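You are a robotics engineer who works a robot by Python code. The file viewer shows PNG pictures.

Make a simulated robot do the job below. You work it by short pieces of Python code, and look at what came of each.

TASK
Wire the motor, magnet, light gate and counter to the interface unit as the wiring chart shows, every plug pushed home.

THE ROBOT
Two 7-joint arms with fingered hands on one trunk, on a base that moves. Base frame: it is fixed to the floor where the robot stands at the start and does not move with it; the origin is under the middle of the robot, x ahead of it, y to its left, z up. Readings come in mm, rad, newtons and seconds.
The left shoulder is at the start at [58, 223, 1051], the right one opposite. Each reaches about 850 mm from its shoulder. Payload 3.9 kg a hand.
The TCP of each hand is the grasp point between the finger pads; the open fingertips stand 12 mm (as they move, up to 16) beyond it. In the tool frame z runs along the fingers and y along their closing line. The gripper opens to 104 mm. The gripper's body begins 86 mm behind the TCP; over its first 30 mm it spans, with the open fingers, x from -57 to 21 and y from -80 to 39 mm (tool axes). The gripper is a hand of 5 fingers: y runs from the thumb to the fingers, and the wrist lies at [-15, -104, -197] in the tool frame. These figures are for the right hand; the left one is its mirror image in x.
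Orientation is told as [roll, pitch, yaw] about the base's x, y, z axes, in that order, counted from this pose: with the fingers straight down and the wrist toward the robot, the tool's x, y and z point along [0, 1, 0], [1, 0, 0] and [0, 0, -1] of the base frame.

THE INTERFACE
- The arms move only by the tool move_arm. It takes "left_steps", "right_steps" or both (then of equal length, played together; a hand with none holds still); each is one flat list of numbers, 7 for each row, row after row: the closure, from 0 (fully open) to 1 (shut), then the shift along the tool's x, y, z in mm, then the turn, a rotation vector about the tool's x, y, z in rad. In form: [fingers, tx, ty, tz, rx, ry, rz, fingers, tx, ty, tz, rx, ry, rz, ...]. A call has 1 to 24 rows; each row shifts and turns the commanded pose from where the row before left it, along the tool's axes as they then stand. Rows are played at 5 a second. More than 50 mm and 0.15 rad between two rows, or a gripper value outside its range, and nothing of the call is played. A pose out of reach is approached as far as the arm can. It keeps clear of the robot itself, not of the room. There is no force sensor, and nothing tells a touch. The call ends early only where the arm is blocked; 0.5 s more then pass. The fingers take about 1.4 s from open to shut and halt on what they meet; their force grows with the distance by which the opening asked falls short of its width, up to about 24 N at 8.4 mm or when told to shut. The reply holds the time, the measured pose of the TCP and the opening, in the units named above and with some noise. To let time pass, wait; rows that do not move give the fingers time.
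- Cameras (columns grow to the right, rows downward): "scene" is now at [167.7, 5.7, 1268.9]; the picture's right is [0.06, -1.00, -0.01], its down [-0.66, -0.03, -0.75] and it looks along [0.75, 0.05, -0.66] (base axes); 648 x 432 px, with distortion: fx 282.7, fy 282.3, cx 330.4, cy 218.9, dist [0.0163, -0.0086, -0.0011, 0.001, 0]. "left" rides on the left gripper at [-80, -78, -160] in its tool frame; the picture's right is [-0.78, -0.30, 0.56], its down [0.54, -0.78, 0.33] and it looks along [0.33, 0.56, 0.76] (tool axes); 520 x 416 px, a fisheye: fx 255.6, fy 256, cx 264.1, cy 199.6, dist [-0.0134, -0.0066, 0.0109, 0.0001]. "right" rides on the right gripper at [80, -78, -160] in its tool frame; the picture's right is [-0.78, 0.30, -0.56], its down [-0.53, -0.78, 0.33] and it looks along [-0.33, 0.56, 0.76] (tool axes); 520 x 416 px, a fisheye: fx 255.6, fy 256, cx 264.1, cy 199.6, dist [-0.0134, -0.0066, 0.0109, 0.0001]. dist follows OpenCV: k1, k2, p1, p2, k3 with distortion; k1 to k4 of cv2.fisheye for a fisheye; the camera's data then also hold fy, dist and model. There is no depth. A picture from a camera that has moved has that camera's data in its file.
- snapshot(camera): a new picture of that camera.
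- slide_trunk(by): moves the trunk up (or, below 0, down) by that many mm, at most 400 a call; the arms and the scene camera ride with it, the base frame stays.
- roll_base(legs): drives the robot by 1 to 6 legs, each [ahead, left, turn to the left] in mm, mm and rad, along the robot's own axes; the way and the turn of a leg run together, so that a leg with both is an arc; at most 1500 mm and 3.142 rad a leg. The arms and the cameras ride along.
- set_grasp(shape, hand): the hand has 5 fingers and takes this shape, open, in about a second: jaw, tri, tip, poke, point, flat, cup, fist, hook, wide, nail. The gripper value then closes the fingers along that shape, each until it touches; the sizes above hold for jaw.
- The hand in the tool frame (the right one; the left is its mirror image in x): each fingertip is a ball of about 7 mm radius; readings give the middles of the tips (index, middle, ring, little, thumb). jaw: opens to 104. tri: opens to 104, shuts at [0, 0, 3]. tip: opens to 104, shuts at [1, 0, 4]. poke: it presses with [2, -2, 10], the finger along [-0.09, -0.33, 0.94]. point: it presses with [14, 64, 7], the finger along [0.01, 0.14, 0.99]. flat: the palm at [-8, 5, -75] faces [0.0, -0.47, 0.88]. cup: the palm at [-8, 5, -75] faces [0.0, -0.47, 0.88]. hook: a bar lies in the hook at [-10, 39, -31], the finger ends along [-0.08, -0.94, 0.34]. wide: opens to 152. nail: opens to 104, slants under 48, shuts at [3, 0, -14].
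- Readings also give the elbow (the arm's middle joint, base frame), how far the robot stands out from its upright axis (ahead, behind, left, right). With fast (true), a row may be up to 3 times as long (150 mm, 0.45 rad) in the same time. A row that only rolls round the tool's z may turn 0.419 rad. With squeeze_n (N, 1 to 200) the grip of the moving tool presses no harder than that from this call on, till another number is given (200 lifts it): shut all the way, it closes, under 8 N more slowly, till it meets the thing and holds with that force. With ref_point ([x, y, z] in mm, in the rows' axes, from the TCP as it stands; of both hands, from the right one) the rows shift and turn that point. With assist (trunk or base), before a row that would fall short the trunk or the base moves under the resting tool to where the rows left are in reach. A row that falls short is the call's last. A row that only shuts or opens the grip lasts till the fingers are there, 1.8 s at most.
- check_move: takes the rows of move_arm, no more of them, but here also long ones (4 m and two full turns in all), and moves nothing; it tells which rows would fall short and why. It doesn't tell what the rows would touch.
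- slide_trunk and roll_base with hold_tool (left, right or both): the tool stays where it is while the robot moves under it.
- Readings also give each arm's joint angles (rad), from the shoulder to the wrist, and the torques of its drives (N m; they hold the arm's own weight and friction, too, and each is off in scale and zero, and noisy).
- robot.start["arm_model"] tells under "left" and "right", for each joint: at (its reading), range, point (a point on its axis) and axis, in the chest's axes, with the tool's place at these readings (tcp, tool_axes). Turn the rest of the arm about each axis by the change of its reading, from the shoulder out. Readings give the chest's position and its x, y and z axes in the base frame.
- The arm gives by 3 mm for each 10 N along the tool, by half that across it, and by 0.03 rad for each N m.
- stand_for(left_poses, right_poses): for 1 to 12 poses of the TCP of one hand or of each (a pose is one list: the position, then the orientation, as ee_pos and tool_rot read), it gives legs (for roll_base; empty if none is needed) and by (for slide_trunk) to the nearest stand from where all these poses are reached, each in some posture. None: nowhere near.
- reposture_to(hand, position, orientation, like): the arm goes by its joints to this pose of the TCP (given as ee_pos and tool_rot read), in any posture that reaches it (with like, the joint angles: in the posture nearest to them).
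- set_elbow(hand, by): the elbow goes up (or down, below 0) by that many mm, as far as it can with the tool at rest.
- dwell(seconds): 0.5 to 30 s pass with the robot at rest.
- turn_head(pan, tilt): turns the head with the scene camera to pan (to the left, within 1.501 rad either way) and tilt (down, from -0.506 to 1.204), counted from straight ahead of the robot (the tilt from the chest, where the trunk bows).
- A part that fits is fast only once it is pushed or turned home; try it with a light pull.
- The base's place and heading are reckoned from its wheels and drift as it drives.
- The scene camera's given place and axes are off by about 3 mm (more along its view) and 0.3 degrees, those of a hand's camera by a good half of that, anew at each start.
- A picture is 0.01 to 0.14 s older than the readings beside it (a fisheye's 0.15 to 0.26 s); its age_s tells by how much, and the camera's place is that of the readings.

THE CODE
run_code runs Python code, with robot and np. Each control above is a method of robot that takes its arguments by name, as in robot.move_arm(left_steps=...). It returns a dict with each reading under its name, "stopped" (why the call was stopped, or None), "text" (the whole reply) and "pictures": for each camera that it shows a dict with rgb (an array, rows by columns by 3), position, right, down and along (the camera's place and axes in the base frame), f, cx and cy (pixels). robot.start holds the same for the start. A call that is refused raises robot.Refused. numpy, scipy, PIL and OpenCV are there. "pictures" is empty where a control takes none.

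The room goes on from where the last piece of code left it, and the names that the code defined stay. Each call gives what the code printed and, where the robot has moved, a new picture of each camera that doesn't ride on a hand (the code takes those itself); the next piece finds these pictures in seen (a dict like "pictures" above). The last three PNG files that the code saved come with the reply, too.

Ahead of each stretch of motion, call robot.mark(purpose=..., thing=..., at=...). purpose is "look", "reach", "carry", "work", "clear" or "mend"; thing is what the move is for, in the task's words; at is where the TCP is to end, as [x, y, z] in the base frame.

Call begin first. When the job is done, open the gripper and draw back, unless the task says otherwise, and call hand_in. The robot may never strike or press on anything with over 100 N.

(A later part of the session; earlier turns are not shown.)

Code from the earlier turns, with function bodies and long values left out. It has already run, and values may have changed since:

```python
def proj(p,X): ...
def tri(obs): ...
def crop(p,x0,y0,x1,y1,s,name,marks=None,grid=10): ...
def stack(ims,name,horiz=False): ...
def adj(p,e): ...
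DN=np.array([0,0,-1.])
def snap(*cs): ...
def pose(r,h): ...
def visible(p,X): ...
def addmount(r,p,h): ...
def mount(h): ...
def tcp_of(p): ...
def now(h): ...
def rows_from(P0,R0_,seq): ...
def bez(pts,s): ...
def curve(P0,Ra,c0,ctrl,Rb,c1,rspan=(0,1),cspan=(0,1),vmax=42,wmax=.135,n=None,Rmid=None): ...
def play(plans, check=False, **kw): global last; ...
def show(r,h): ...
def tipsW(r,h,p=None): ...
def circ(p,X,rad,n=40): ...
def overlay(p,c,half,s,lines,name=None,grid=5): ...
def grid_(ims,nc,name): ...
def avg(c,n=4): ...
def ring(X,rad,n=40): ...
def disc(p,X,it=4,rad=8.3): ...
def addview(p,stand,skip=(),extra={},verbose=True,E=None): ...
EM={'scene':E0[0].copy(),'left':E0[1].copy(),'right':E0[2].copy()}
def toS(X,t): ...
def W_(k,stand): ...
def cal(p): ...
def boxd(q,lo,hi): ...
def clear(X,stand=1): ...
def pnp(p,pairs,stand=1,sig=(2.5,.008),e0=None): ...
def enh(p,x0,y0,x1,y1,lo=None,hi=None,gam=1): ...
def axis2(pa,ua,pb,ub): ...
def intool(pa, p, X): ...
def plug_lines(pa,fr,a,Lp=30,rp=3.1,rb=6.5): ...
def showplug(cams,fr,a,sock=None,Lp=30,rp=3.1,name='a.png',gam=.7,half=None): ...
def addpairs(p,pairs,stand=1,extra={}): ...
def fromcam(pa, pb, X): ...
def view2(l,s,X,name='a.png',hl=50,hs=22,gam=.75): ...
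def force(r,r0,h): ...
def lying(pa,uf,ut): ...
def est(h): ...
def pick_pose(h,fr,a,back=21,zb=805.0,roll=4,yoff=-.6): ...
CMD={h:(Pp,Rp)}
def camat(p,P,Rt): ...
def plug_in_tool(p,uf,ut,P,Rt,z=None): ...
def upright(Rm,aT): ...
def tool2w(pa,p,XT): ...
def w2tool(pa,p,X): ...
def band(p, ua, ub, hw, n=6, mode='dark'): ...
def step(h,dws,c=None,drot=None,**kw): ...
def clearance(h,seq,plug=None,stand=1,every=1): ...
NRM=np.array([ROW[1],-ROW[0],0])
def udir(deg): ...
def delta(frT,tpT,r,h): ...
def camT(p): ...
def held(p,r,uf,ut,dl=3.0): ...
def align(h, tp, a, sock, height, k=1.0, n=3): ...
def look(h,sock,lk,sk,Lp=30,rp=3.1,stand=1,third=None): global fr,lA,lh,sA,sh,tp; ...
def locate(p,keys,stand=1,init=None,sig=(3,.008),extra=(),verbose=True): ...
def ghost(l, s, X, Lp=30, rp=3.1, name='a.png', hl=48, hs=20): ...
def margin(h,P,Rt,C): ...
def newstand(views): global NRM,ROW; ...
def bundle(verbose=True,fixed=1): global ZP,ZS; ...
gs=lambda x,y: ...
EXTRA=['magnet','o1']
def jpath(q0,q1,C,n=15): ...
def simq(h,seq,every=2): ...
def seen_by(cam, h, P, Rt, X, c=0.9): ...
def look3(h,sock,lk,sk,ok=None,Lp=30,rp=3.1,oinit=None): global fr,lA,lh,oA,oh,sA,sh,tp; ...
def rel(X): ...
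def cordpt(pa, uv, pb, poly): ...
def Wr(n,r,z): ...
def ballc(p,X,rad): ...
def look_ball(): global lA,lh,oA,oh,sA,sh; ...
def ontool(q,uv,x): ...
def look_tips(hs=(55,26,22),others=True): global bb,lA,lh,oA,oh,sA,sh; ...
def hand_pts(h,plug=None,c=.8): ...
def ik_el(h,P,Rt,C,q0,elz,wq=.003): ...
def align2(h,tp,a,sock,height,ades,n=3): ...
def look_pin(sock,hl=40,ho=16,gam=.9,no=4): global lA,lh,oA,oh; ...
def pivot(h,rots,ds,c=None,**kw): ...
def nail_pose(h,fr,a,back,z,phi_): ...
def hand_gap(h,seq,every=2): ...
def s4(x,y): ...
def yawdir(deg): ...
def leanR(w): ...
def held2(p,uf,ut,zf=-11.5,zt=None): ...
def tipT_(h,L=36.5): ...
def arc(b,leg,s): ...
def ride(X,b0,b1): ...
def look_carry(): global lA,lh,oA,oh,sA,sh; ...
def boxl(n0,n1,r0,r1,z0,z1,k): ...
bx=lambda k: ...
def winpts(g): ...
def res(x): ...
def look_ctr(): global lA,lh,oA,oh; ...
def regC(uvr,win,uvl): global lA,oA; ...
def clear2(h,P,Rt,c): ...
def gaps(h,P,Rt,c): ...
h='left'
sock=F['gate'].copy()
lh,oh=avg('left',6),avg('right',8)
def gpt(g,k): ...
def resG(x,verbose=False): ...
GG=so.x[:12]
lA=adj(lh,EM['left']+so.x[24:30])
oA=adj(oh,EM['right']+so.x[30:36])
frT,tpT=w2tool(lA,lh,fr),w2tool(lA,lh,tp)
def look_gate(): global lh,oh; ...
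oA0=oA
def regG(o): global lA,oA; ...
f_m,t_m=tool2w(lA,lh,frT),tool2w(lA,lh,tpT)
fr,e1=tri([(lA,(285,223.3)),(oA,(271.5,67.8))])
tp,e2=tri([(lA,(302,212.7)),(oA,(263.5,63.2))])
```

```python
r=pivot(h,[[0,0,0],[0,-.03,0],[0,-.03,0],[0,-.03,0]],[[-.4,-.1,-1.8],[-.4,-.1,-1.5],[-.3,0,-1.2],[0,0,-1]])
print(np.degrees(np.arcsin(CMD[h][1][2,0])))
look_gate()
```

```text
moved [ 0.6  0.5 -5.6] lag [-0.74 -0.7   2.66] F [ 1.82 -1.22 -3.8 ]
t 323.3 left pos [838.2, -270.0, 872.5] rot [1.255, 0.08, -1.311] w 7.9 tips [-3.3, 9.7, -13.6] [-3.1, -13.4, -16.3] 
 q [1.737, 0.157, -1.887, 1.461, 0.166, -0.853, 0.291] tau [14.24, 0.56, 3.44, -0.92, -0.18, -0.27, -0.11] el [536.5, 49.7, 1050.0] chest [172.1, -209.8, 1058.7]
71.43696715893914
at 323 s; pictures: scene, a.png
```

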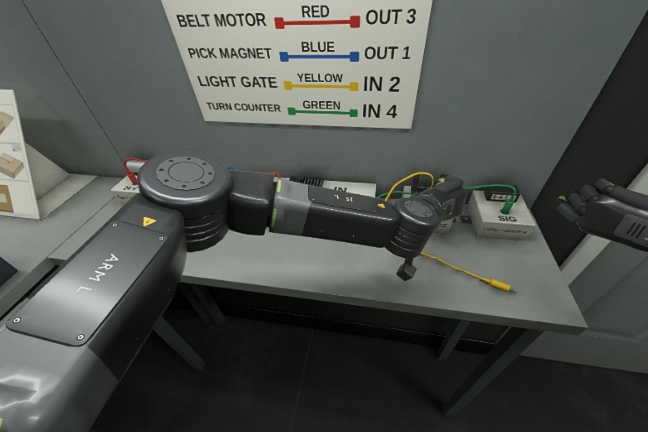

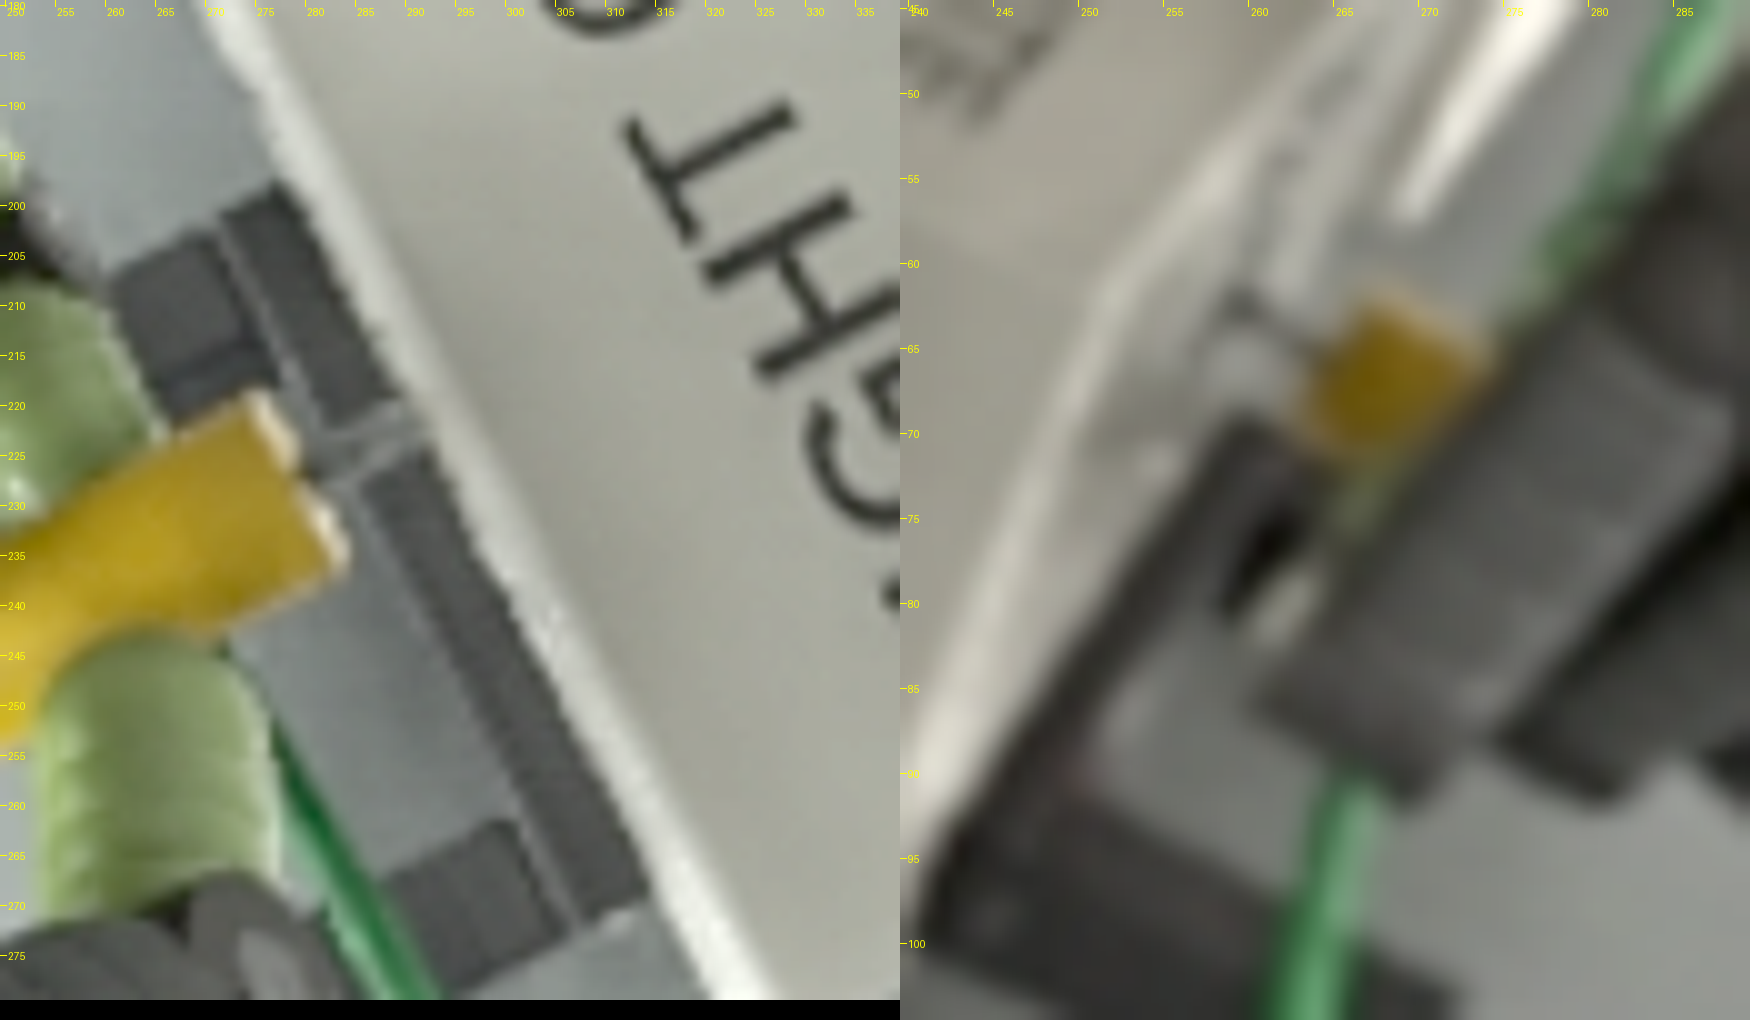

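```python
r=step(h,[[0,0,0],[0,0,0],[0,0,-2.5],[0,0,-3],[0,0,-3]],c=1.0,squeeze_n=200)
look_gate()
```

```text
moved [-0.9 -1.  -4.5] asked [ 0.   0.  -8.5] lag [-1.64 -1.7   6.66] F [  3.39  -2.07 -10.3 ]
t 324.6 left pos [837.3, -271.0, 868.0] rot [1.258, 0.075, -1.308] w 6.5 tips [-3.3, 9.7, -13.6] [-1.8, -10.6, -16.5] 
 q [1.723, 0.154, -1.885, 1.45, 0.15, -0.852, 0.297] tau [9.82, 0.55, 1.52, -0.75, 0.8, 0.08, 0.08] el [534.1, 49.7, 1043.1] chest [173.0, -209.8, 1060.7]
at 325 s; pictures: scene, a.png
```

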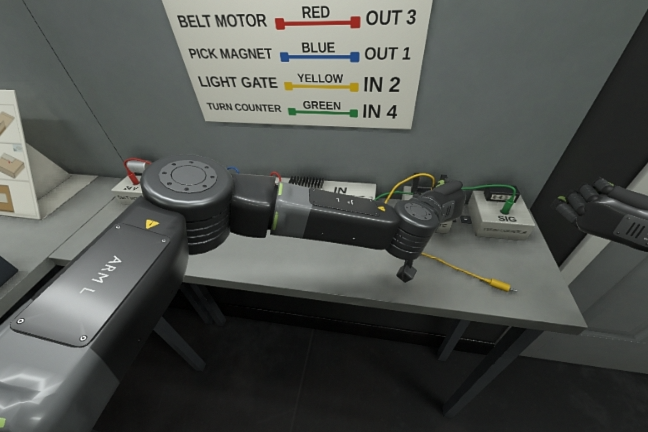

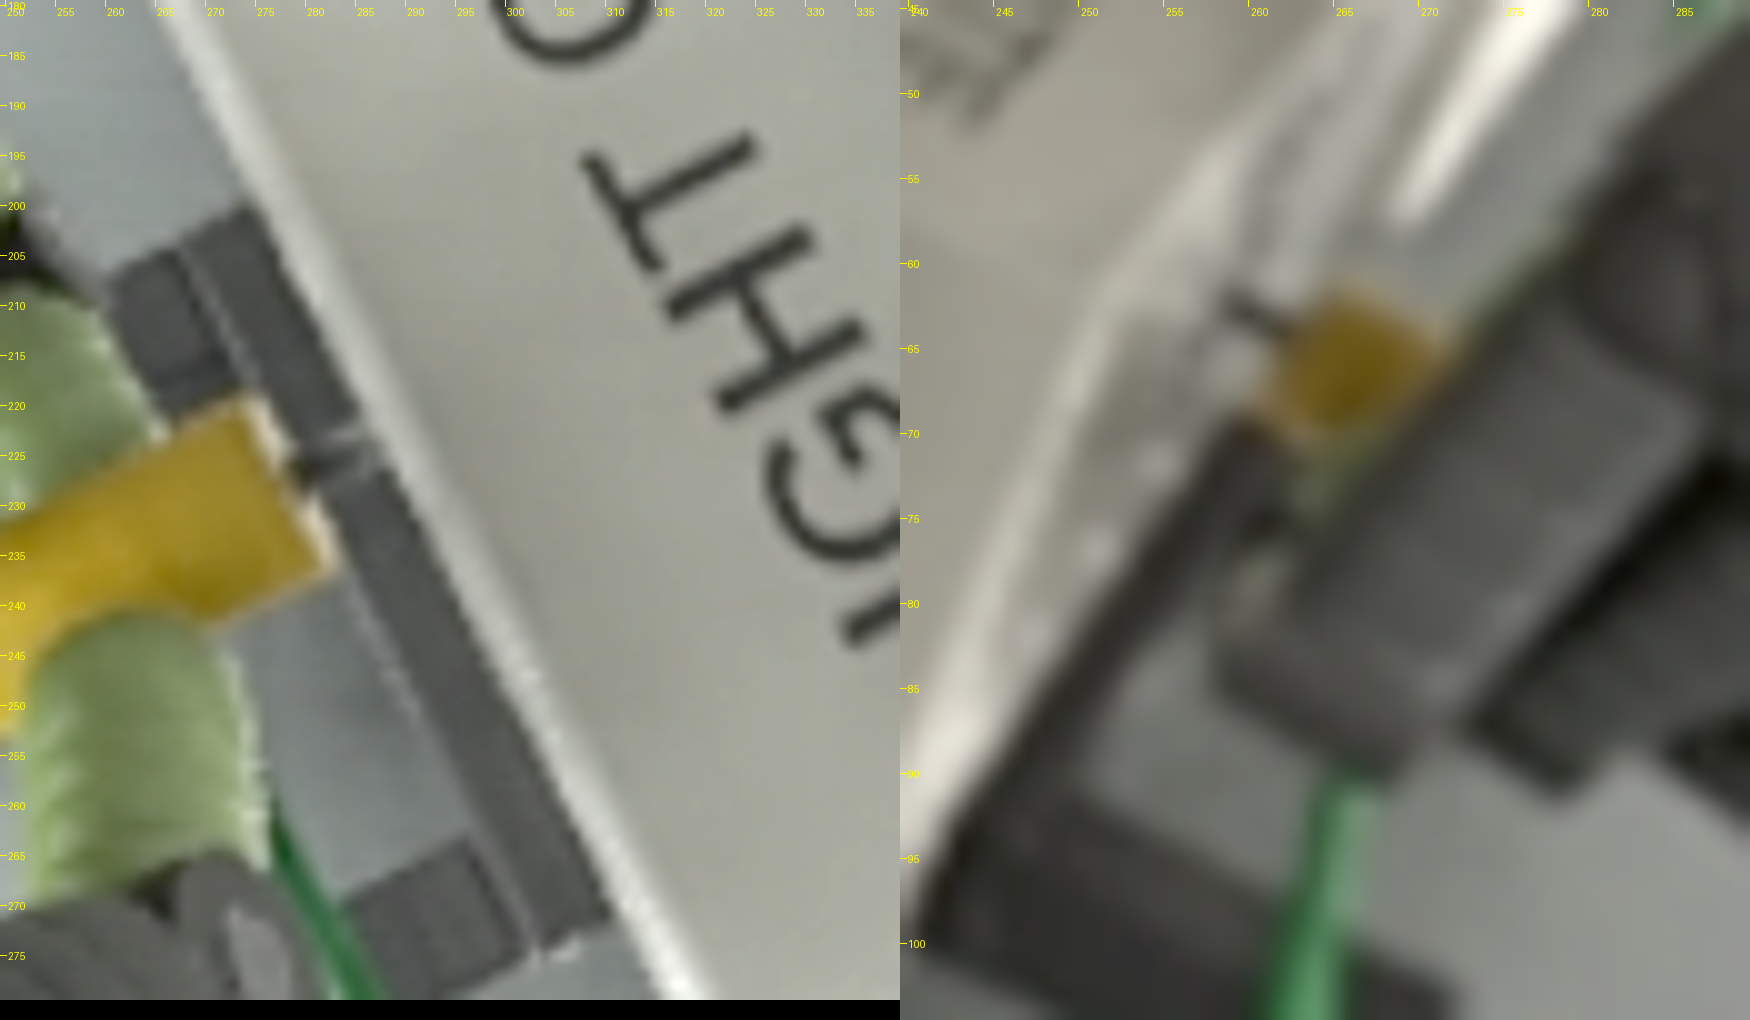

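```python
r=step(h,[[0,0,-3],[0,0,-3]],c=1.0)
look_gate()
```

```text
moved [ 0.6 -0.2 -3.2] asked [ 0.  0. -6.] lag [-1.04 -1.9   9.46] F [  4.54  -3.04 -17.31]
t 325.4 left pos [837.9, -271.2, 864.8] rot [1.26, 0.073, -1.31] w 6.5 tips [-3.3, 9.7, -13.6] [-1.3, -11.0, -15.8] 
 q [1.714, 0.154, -1.881, 1.445, 0.138, -0.85, 0.3] tau [5.93, 0.48, -0.58, -0.45, 1.96, 0.53, 0.27] el [536.9, 47.4, 1042.2] chest [171.3, -209.0, 1060.0]
at 326 s; pictures: scene, a.png
```

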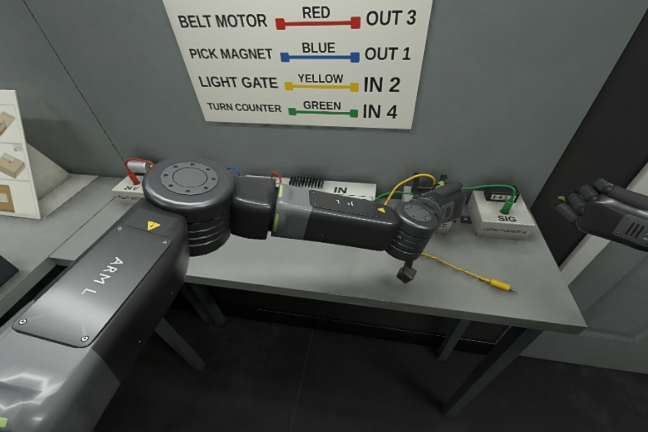

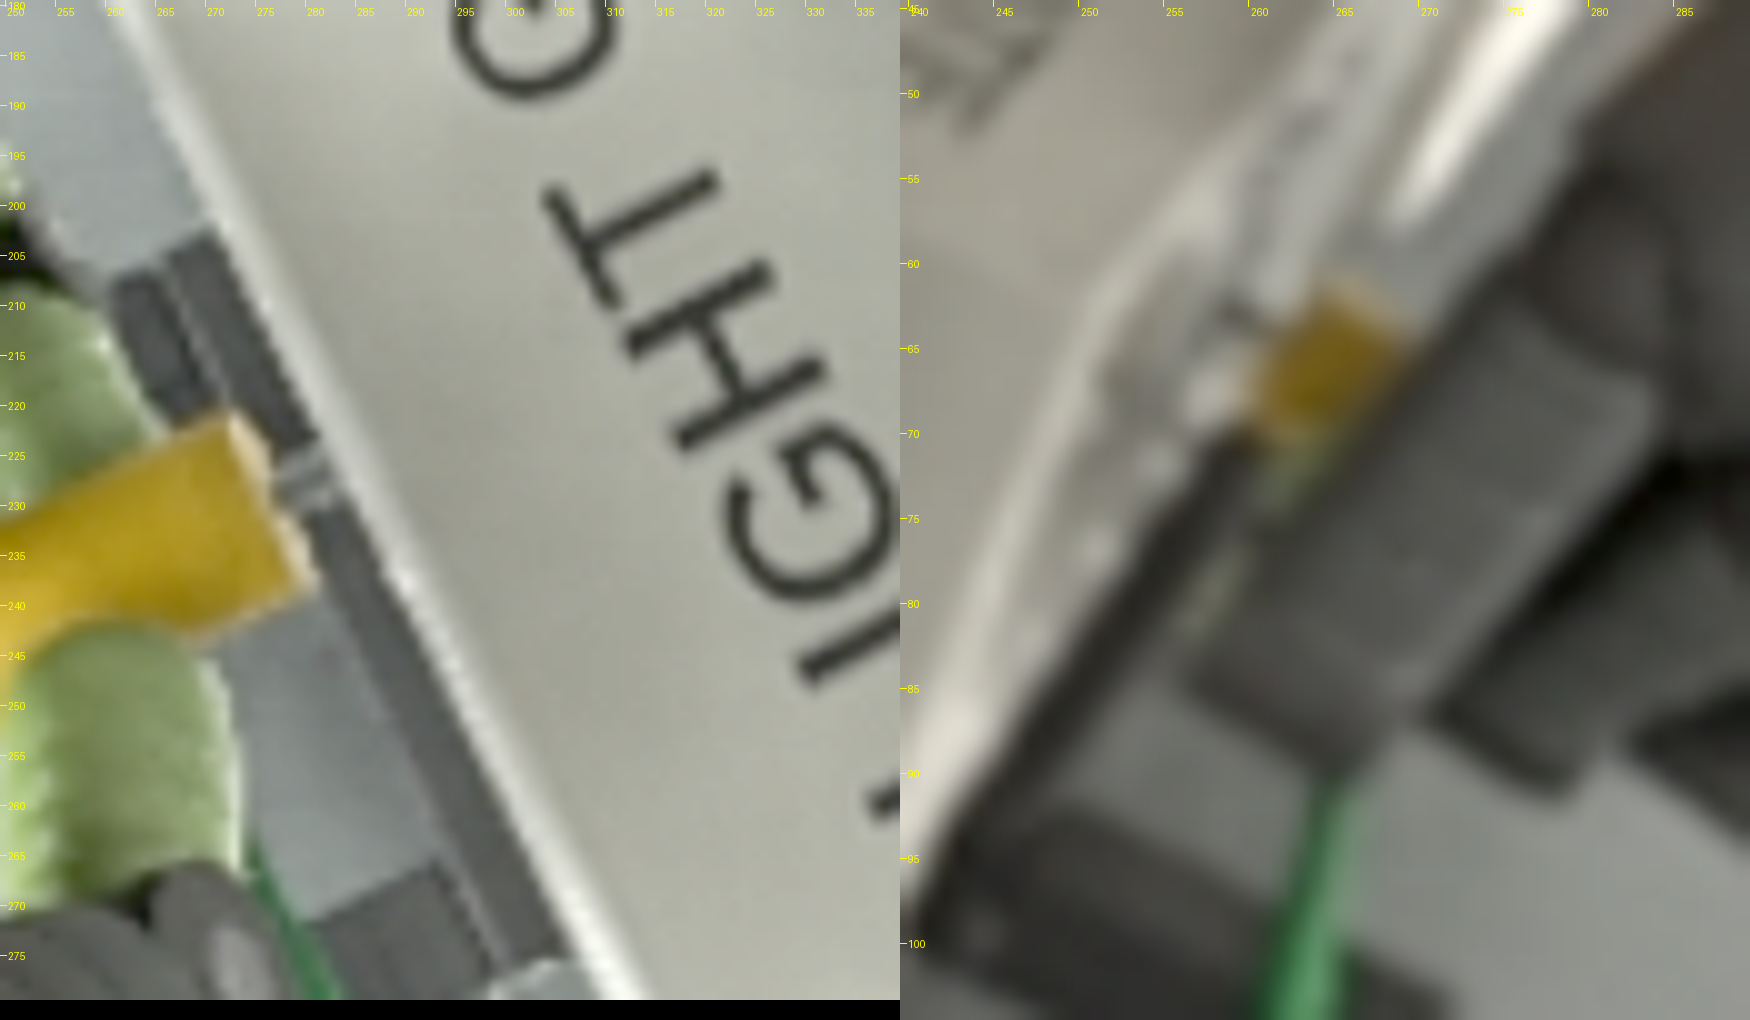

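```python
Pm,Rm_=est(h)
for zT in (-14.7,-12,-10): print(zT,rel(Pm+Rm_@np.array([-2.3,-.65,zT]))-rel(sock))
oA=dict(oA0);oA['rgb']=oh['rgb'];lA=cal(lh)
print(tri([(lA,(277,229.5)),(oA,(262.3,64.6))])[0]-sock,w2tool(lA,lh,sock+[0,0,4.5]),proj(lA,sock+[0,0,4.5]))
a_=overlay(enh(oA,245,48,305,108,gam=.6),(275,78),30,15,[(ring(sock,8.2),(0,255,0))]+plug_lines(oA,sock+[0,0,4.5],DN,14,1.75))
sh=avg('scene',4);b_=crop(enh(sh,400,160,480,230,gam=.6),400,160,480,230,12,None,marks=proj(cal(sh),[sock+[0,0,z] for z in (35,45,55)]))
stack([a_,b_],'a.png',True)
overlay(enh(lA,215,195,295,275,gam=.6),(255,235),40,12,plug_lines(lA,sock+[0,0,4.5],DN,14,1.75),'b.png')
```

```text
-14.7 [ 2.06 -1.07 19.76]
-12 [ 4.56 -0.49 18.93]
-10 [ 6.41 -0.05 18.32]
[ 2.26 -0.09  4.99] [-17.06  -0.75 -11.65] [[277.21 228.8 ]]
at 326 s; pictures: a.png, b.png
```

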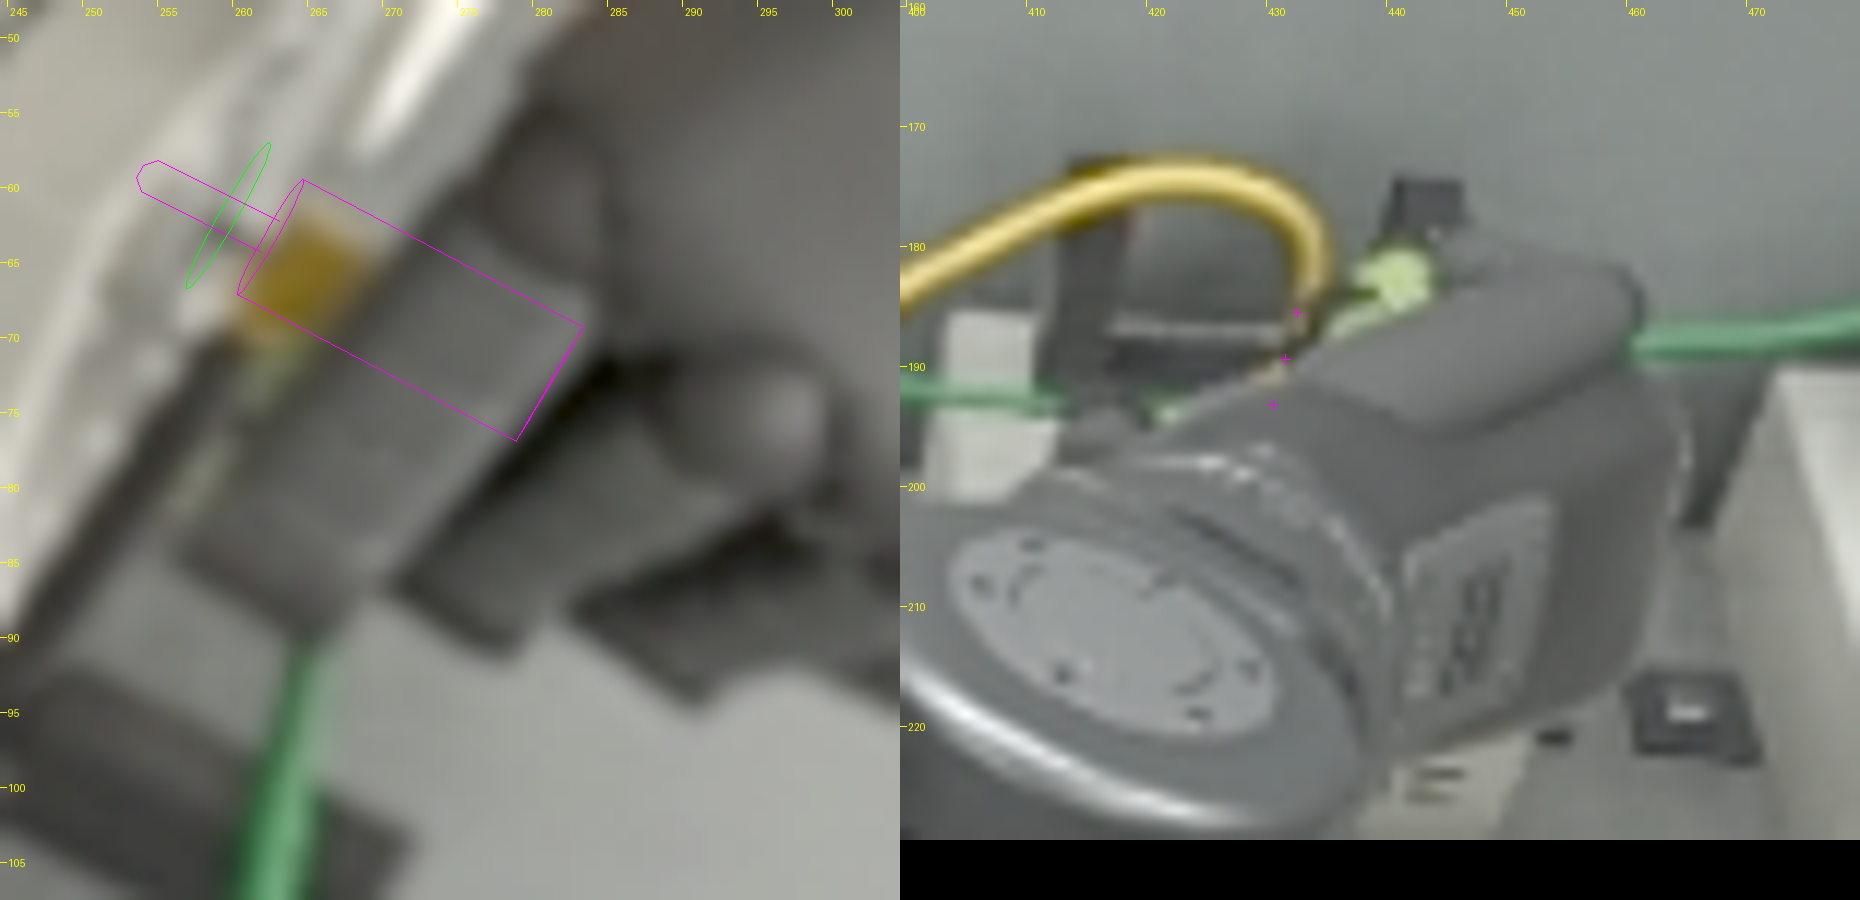

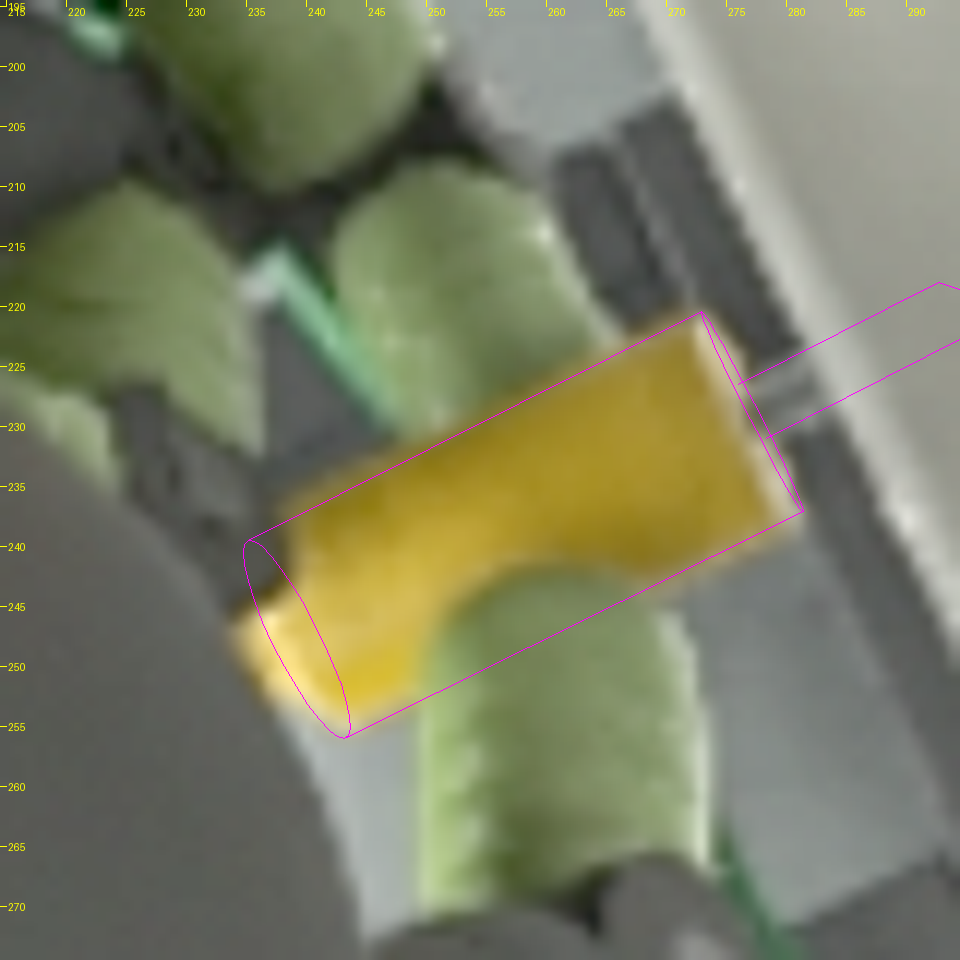

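```python
r=step(h,[-2*NRM+[0,.3,1.2],-1.8*NRM+[0,.3,0],[0,0,-1.5],[0,0,-1.5]],c=1.0)
look_gate()
```

```text
moved [-3.   1.7 -3.4] asked [-3.79  0.39 -1.8 ] lag [-0.25 -0.59  7.86] F [ -3.01   1.29 -10.12]
t 326.6 left pos [834.9, -269.5, 861.4] rot [1.26, 0.075, -1.31] w 5.8 tips [-3.3, 9.7, -13.6] [-2.4, -11.4, -16.0] 
 q [1.707, 0.159, -1.881, 1.463, 0.126, -0.862, 0.304] tau [8.81, 1.46, 0.78, 0.52, 1.29, -0.17, 0.17] el [535.2, 51.5, 1036.8] chest [172.7, -210.3, 1059.6]
at 327 s; pictures: scene, a.png
```

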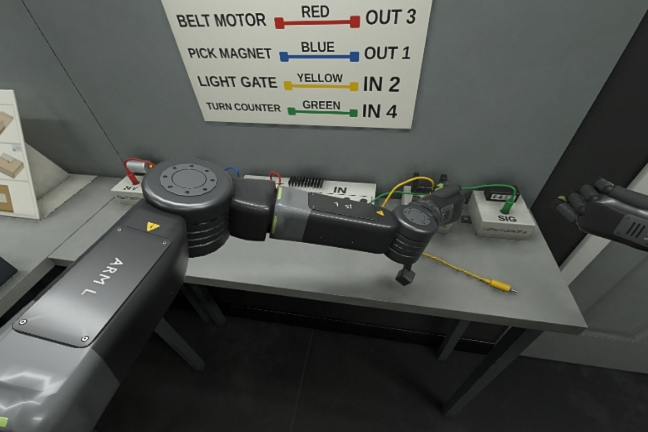

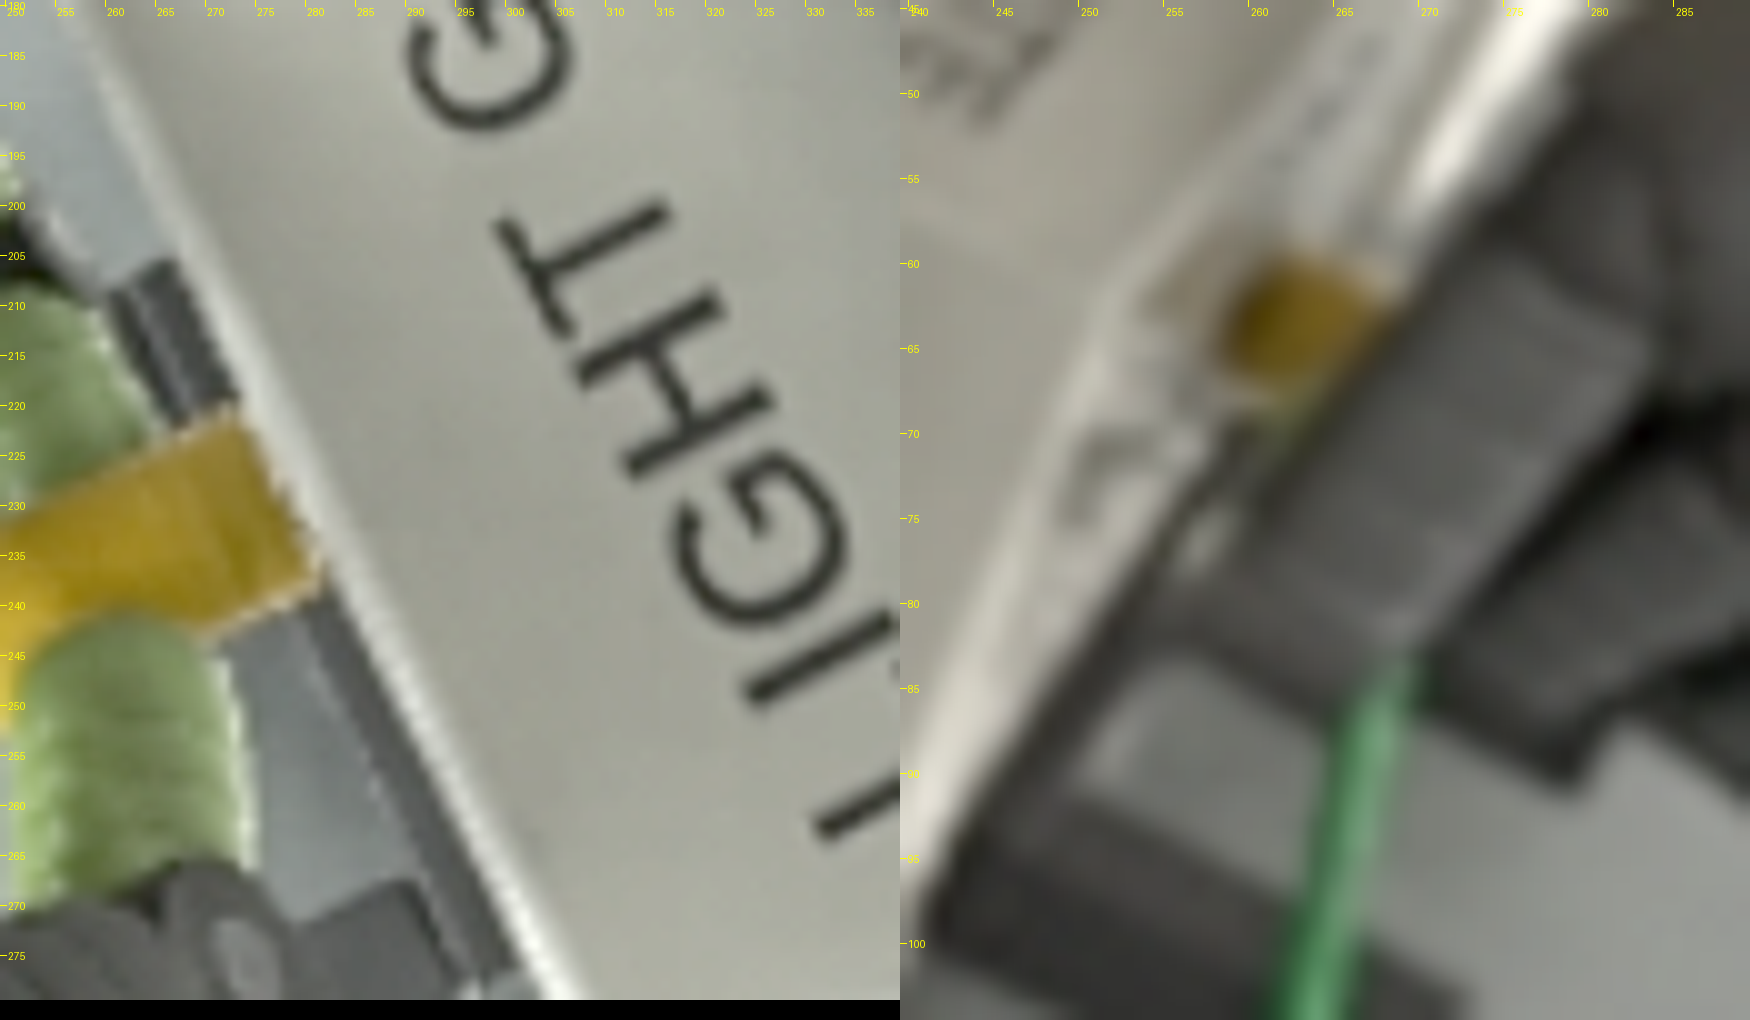

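```python
r=step(h,[[.3,0,-1.7],[0,0,-1.5]],c=1.0)
look_gate()
```

```text
moved [ 1.1 -0.5 -0.1] asked [ 0.3  0.  -3.2] lag [ 0.55 -1.09 10.96] F [  1.46  -1.22 -14.06]
t 327.0 left pos [836.0, -270.0, 861.3] rot [1.26, 0.073, -1.311] w 5.8 tips [-3.3, 9.7, -13.6] [-0.8, -11.9, -16.3] 
 q [1.702, 0.157, -1.881, 1.456, 0.119, -0.859, 0.305] tau [7.23, 0.66, 0.24, -0.2, 1.65, 0.22, 0.22] el [535.0, 52.1, 1034.3] chest [172.2, -208.5, 1060.2]
at 327 s; pictures: scene, a.png
```

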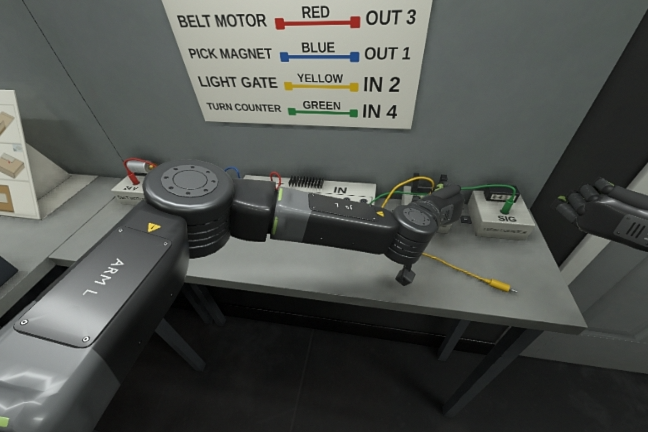

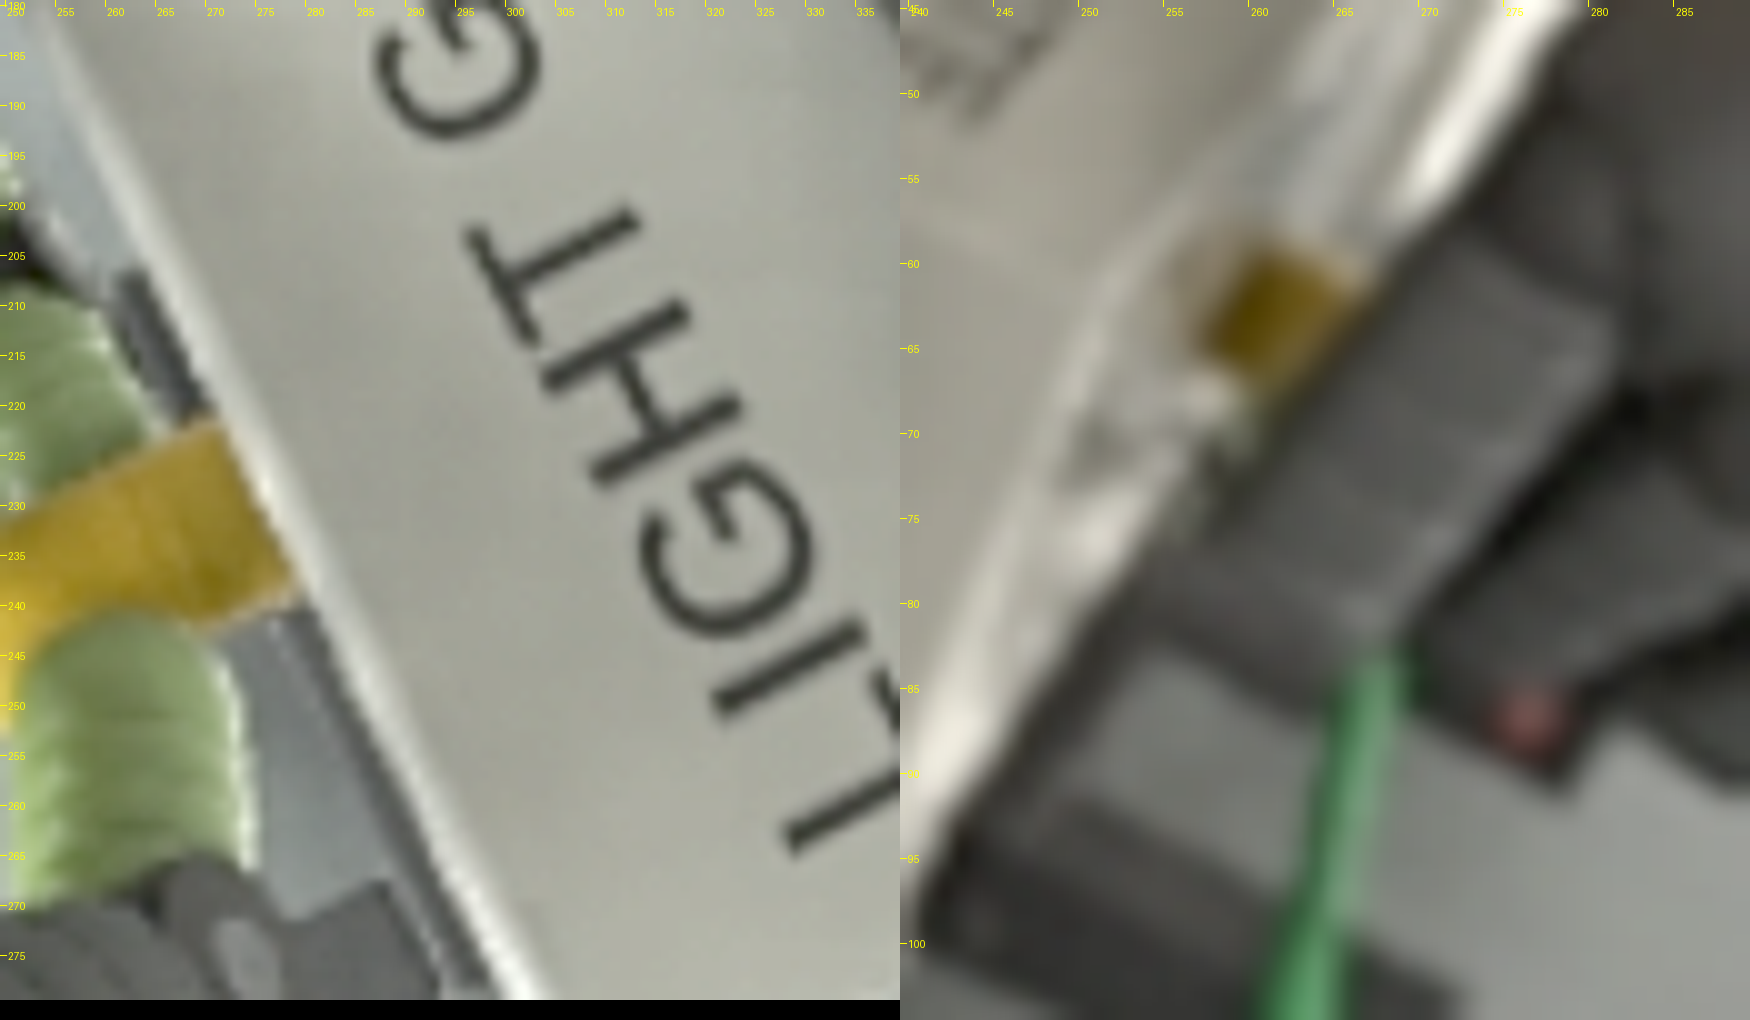

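```python
lh0=lh
r=step(h,[[0,0,-2]],c=1.0)
look_gate()
```

```text
moved [ 0.4 -0.4 -2.7] asked [ 0.  0. -2.] lag [ 0.95 -1.49 10.26] F [  1.94  -2.05 -17.68]
t 327.5 left pos [836.4, -270.4, 858.6] rot [1.259, 0.07, -1.309] w 6.3 tips [-3.3, 9.7, -13.6] [-0.2, -11.7, -16.0] 
 q [1.696, 0.157, -1.88, 1.45, 0.113, -0.857, 0.307] tau [5.36, 0.39, -0.79, 0.06, 2.27, 0.55, 0.25] el [533.8, 45.3, 1035.7] chest [170.4, -207.7, 1060.1]
at 328 s; pictures: scene, a.png
```

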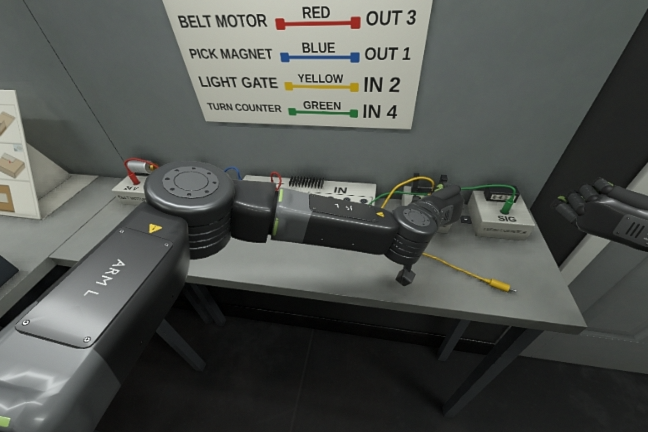

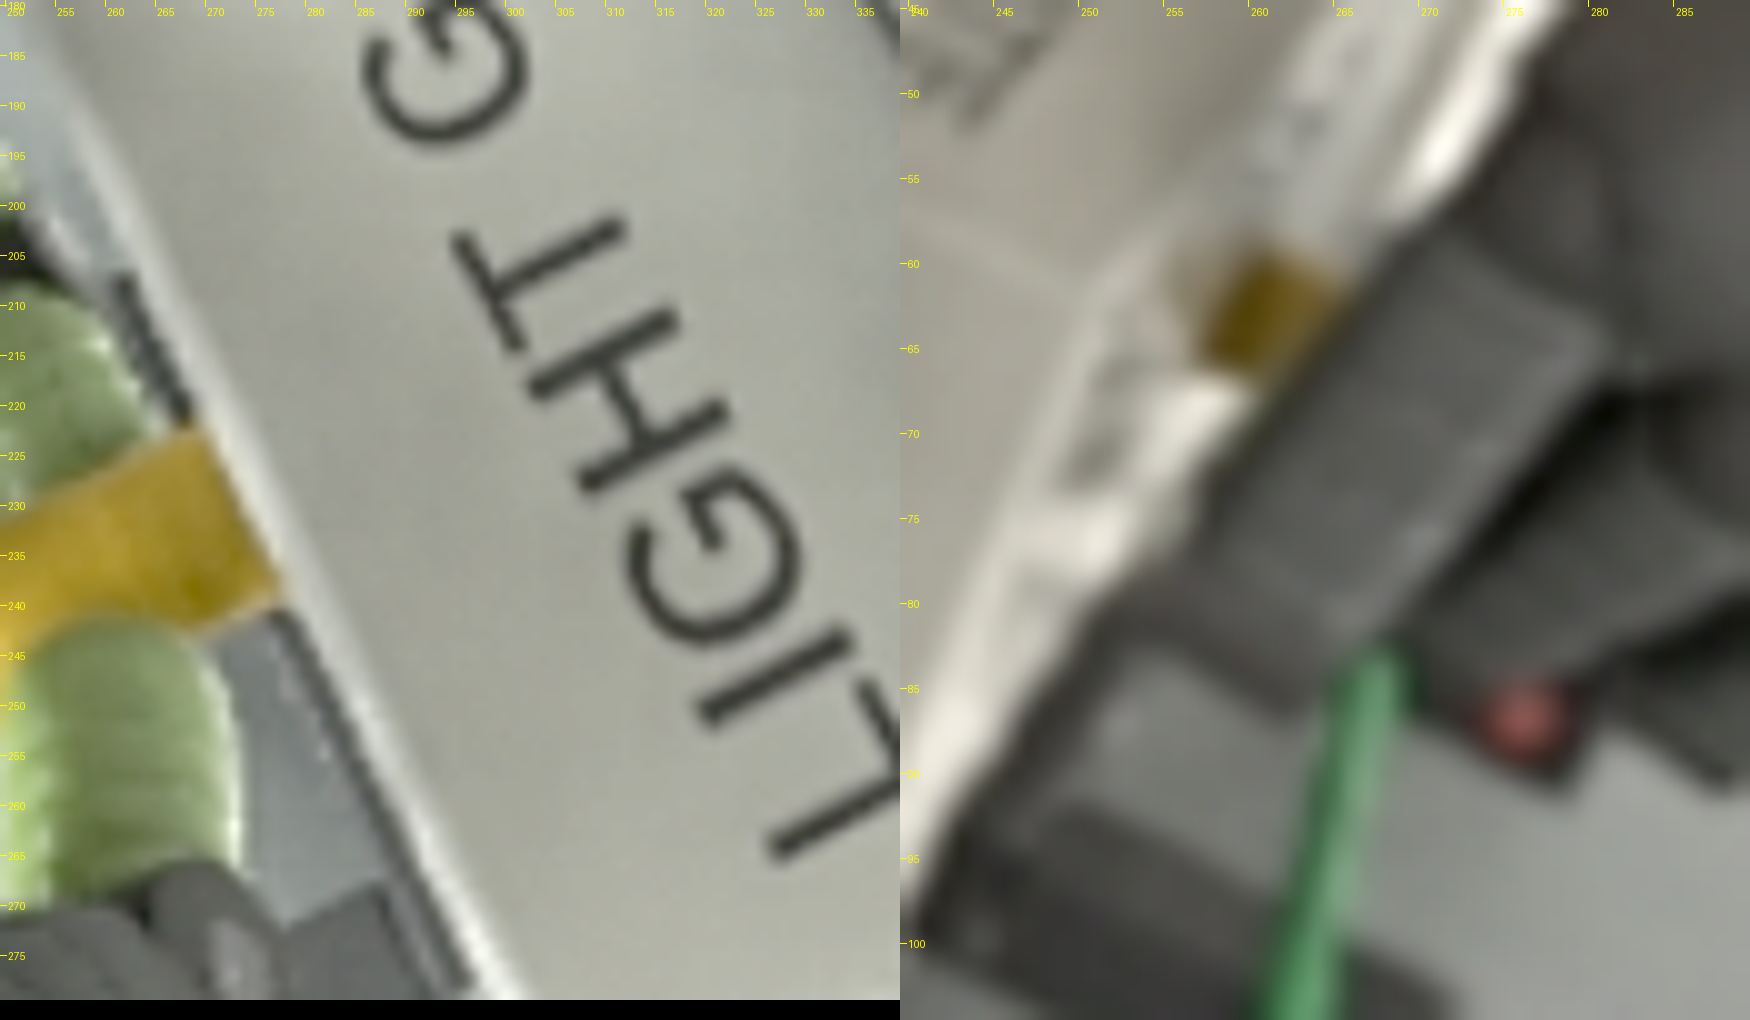

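```python
r=step(h,[[0,0,5],[0,0,4.5],[0,0,3],[0,0,2.5]],c=1.0,squeeze_n=5)
look_gate()
```

```text
moved [-1.4  1.5  3.8] asked [ 0.  0. 15.] lag [-0.45  0.01 -0.94] F [-2.17  2.51  5.02]
t 328.8 left pos [835.0, -268.9, 862.4] rot [1.254, 0.083, -1.311] w 6.8 tips [-3.1, 8.7, -12.9] [-1.0, -12.5, -15.0] 
 q [1.726, 0.161, -1.895, 1.475, 0.145, -0.866, 0.309] tau [17.33, 1.19, 5.4, -1.09, -1.49, -1.25, -0.22] el [536.0, 52.4, 1044.7] chest [174.8, -209.2, 1059.6]
at 329 s; pictures: scene, a.png
```

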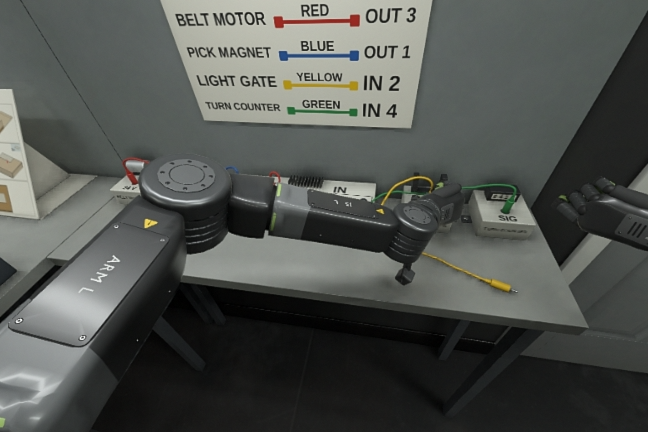

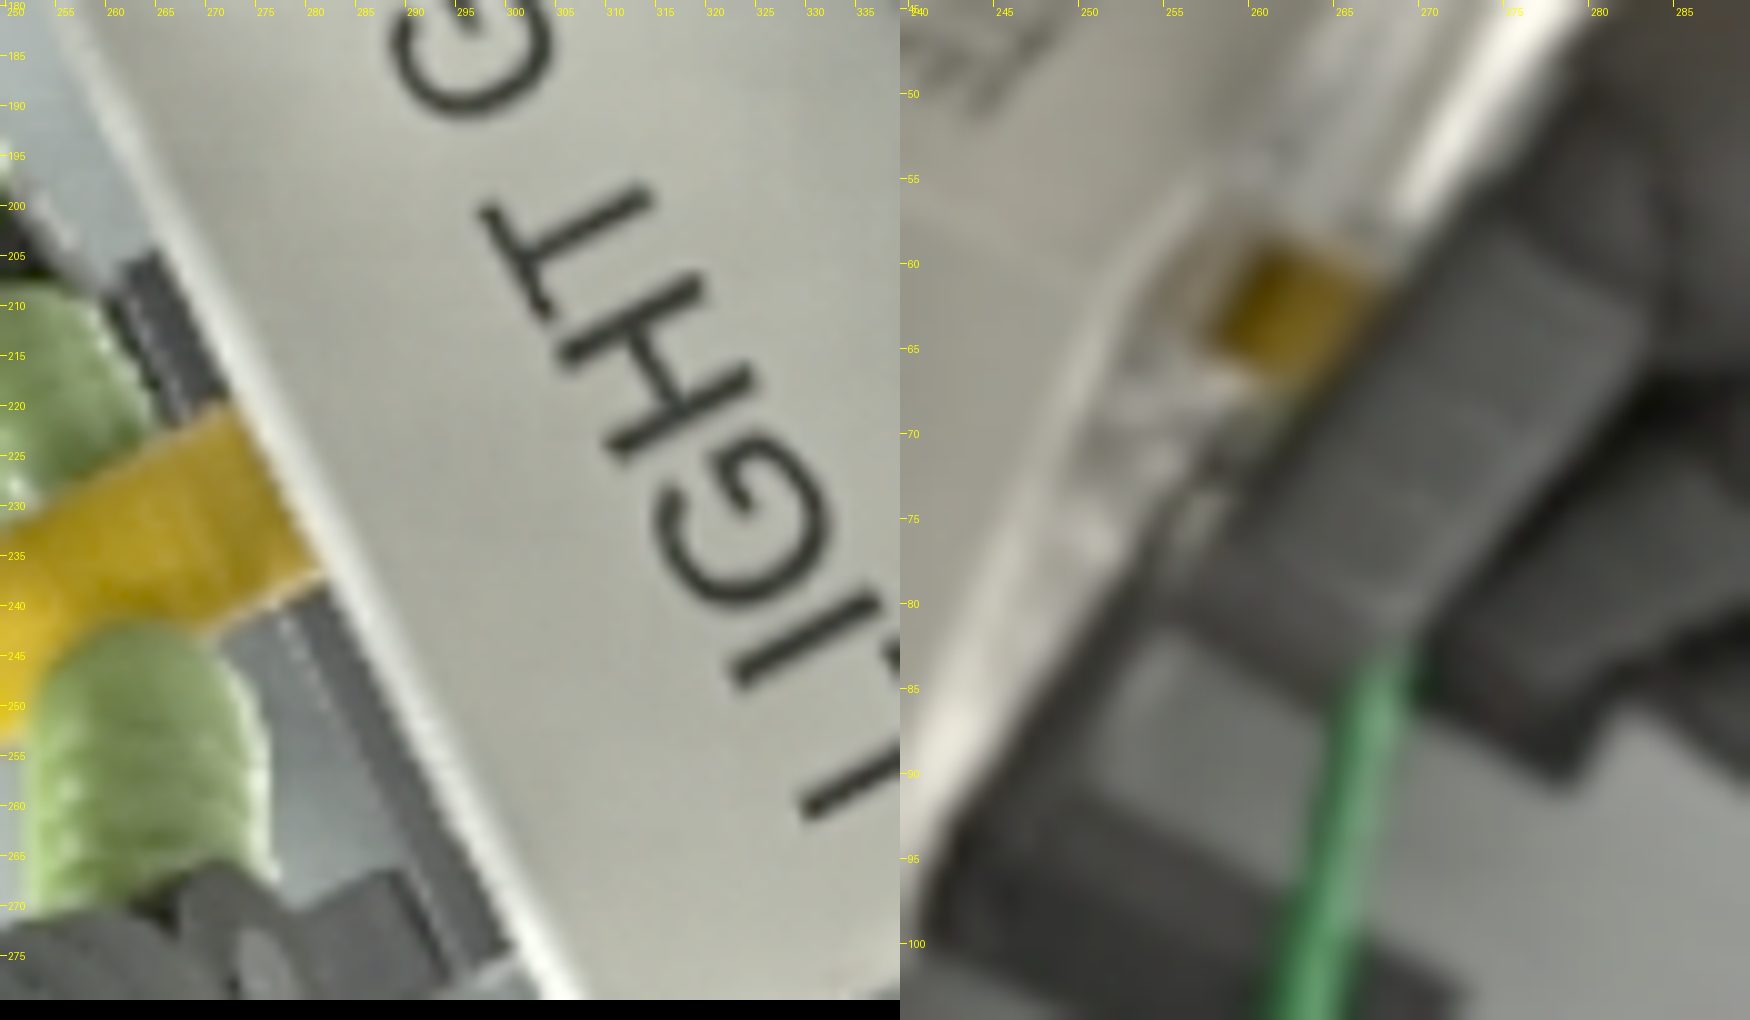

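```python
EXTRA.append('gate')
sh=avg('scene',5);sA=cal(sh);crop(enh(sh,478,270,528,302,gam=.9),478,270,528,302,22,'a.png',grid=5)
crop(sh,350,150,560,310,8,'b.png')
```

```text
at 329 s; pictures: a.png, b.png
```

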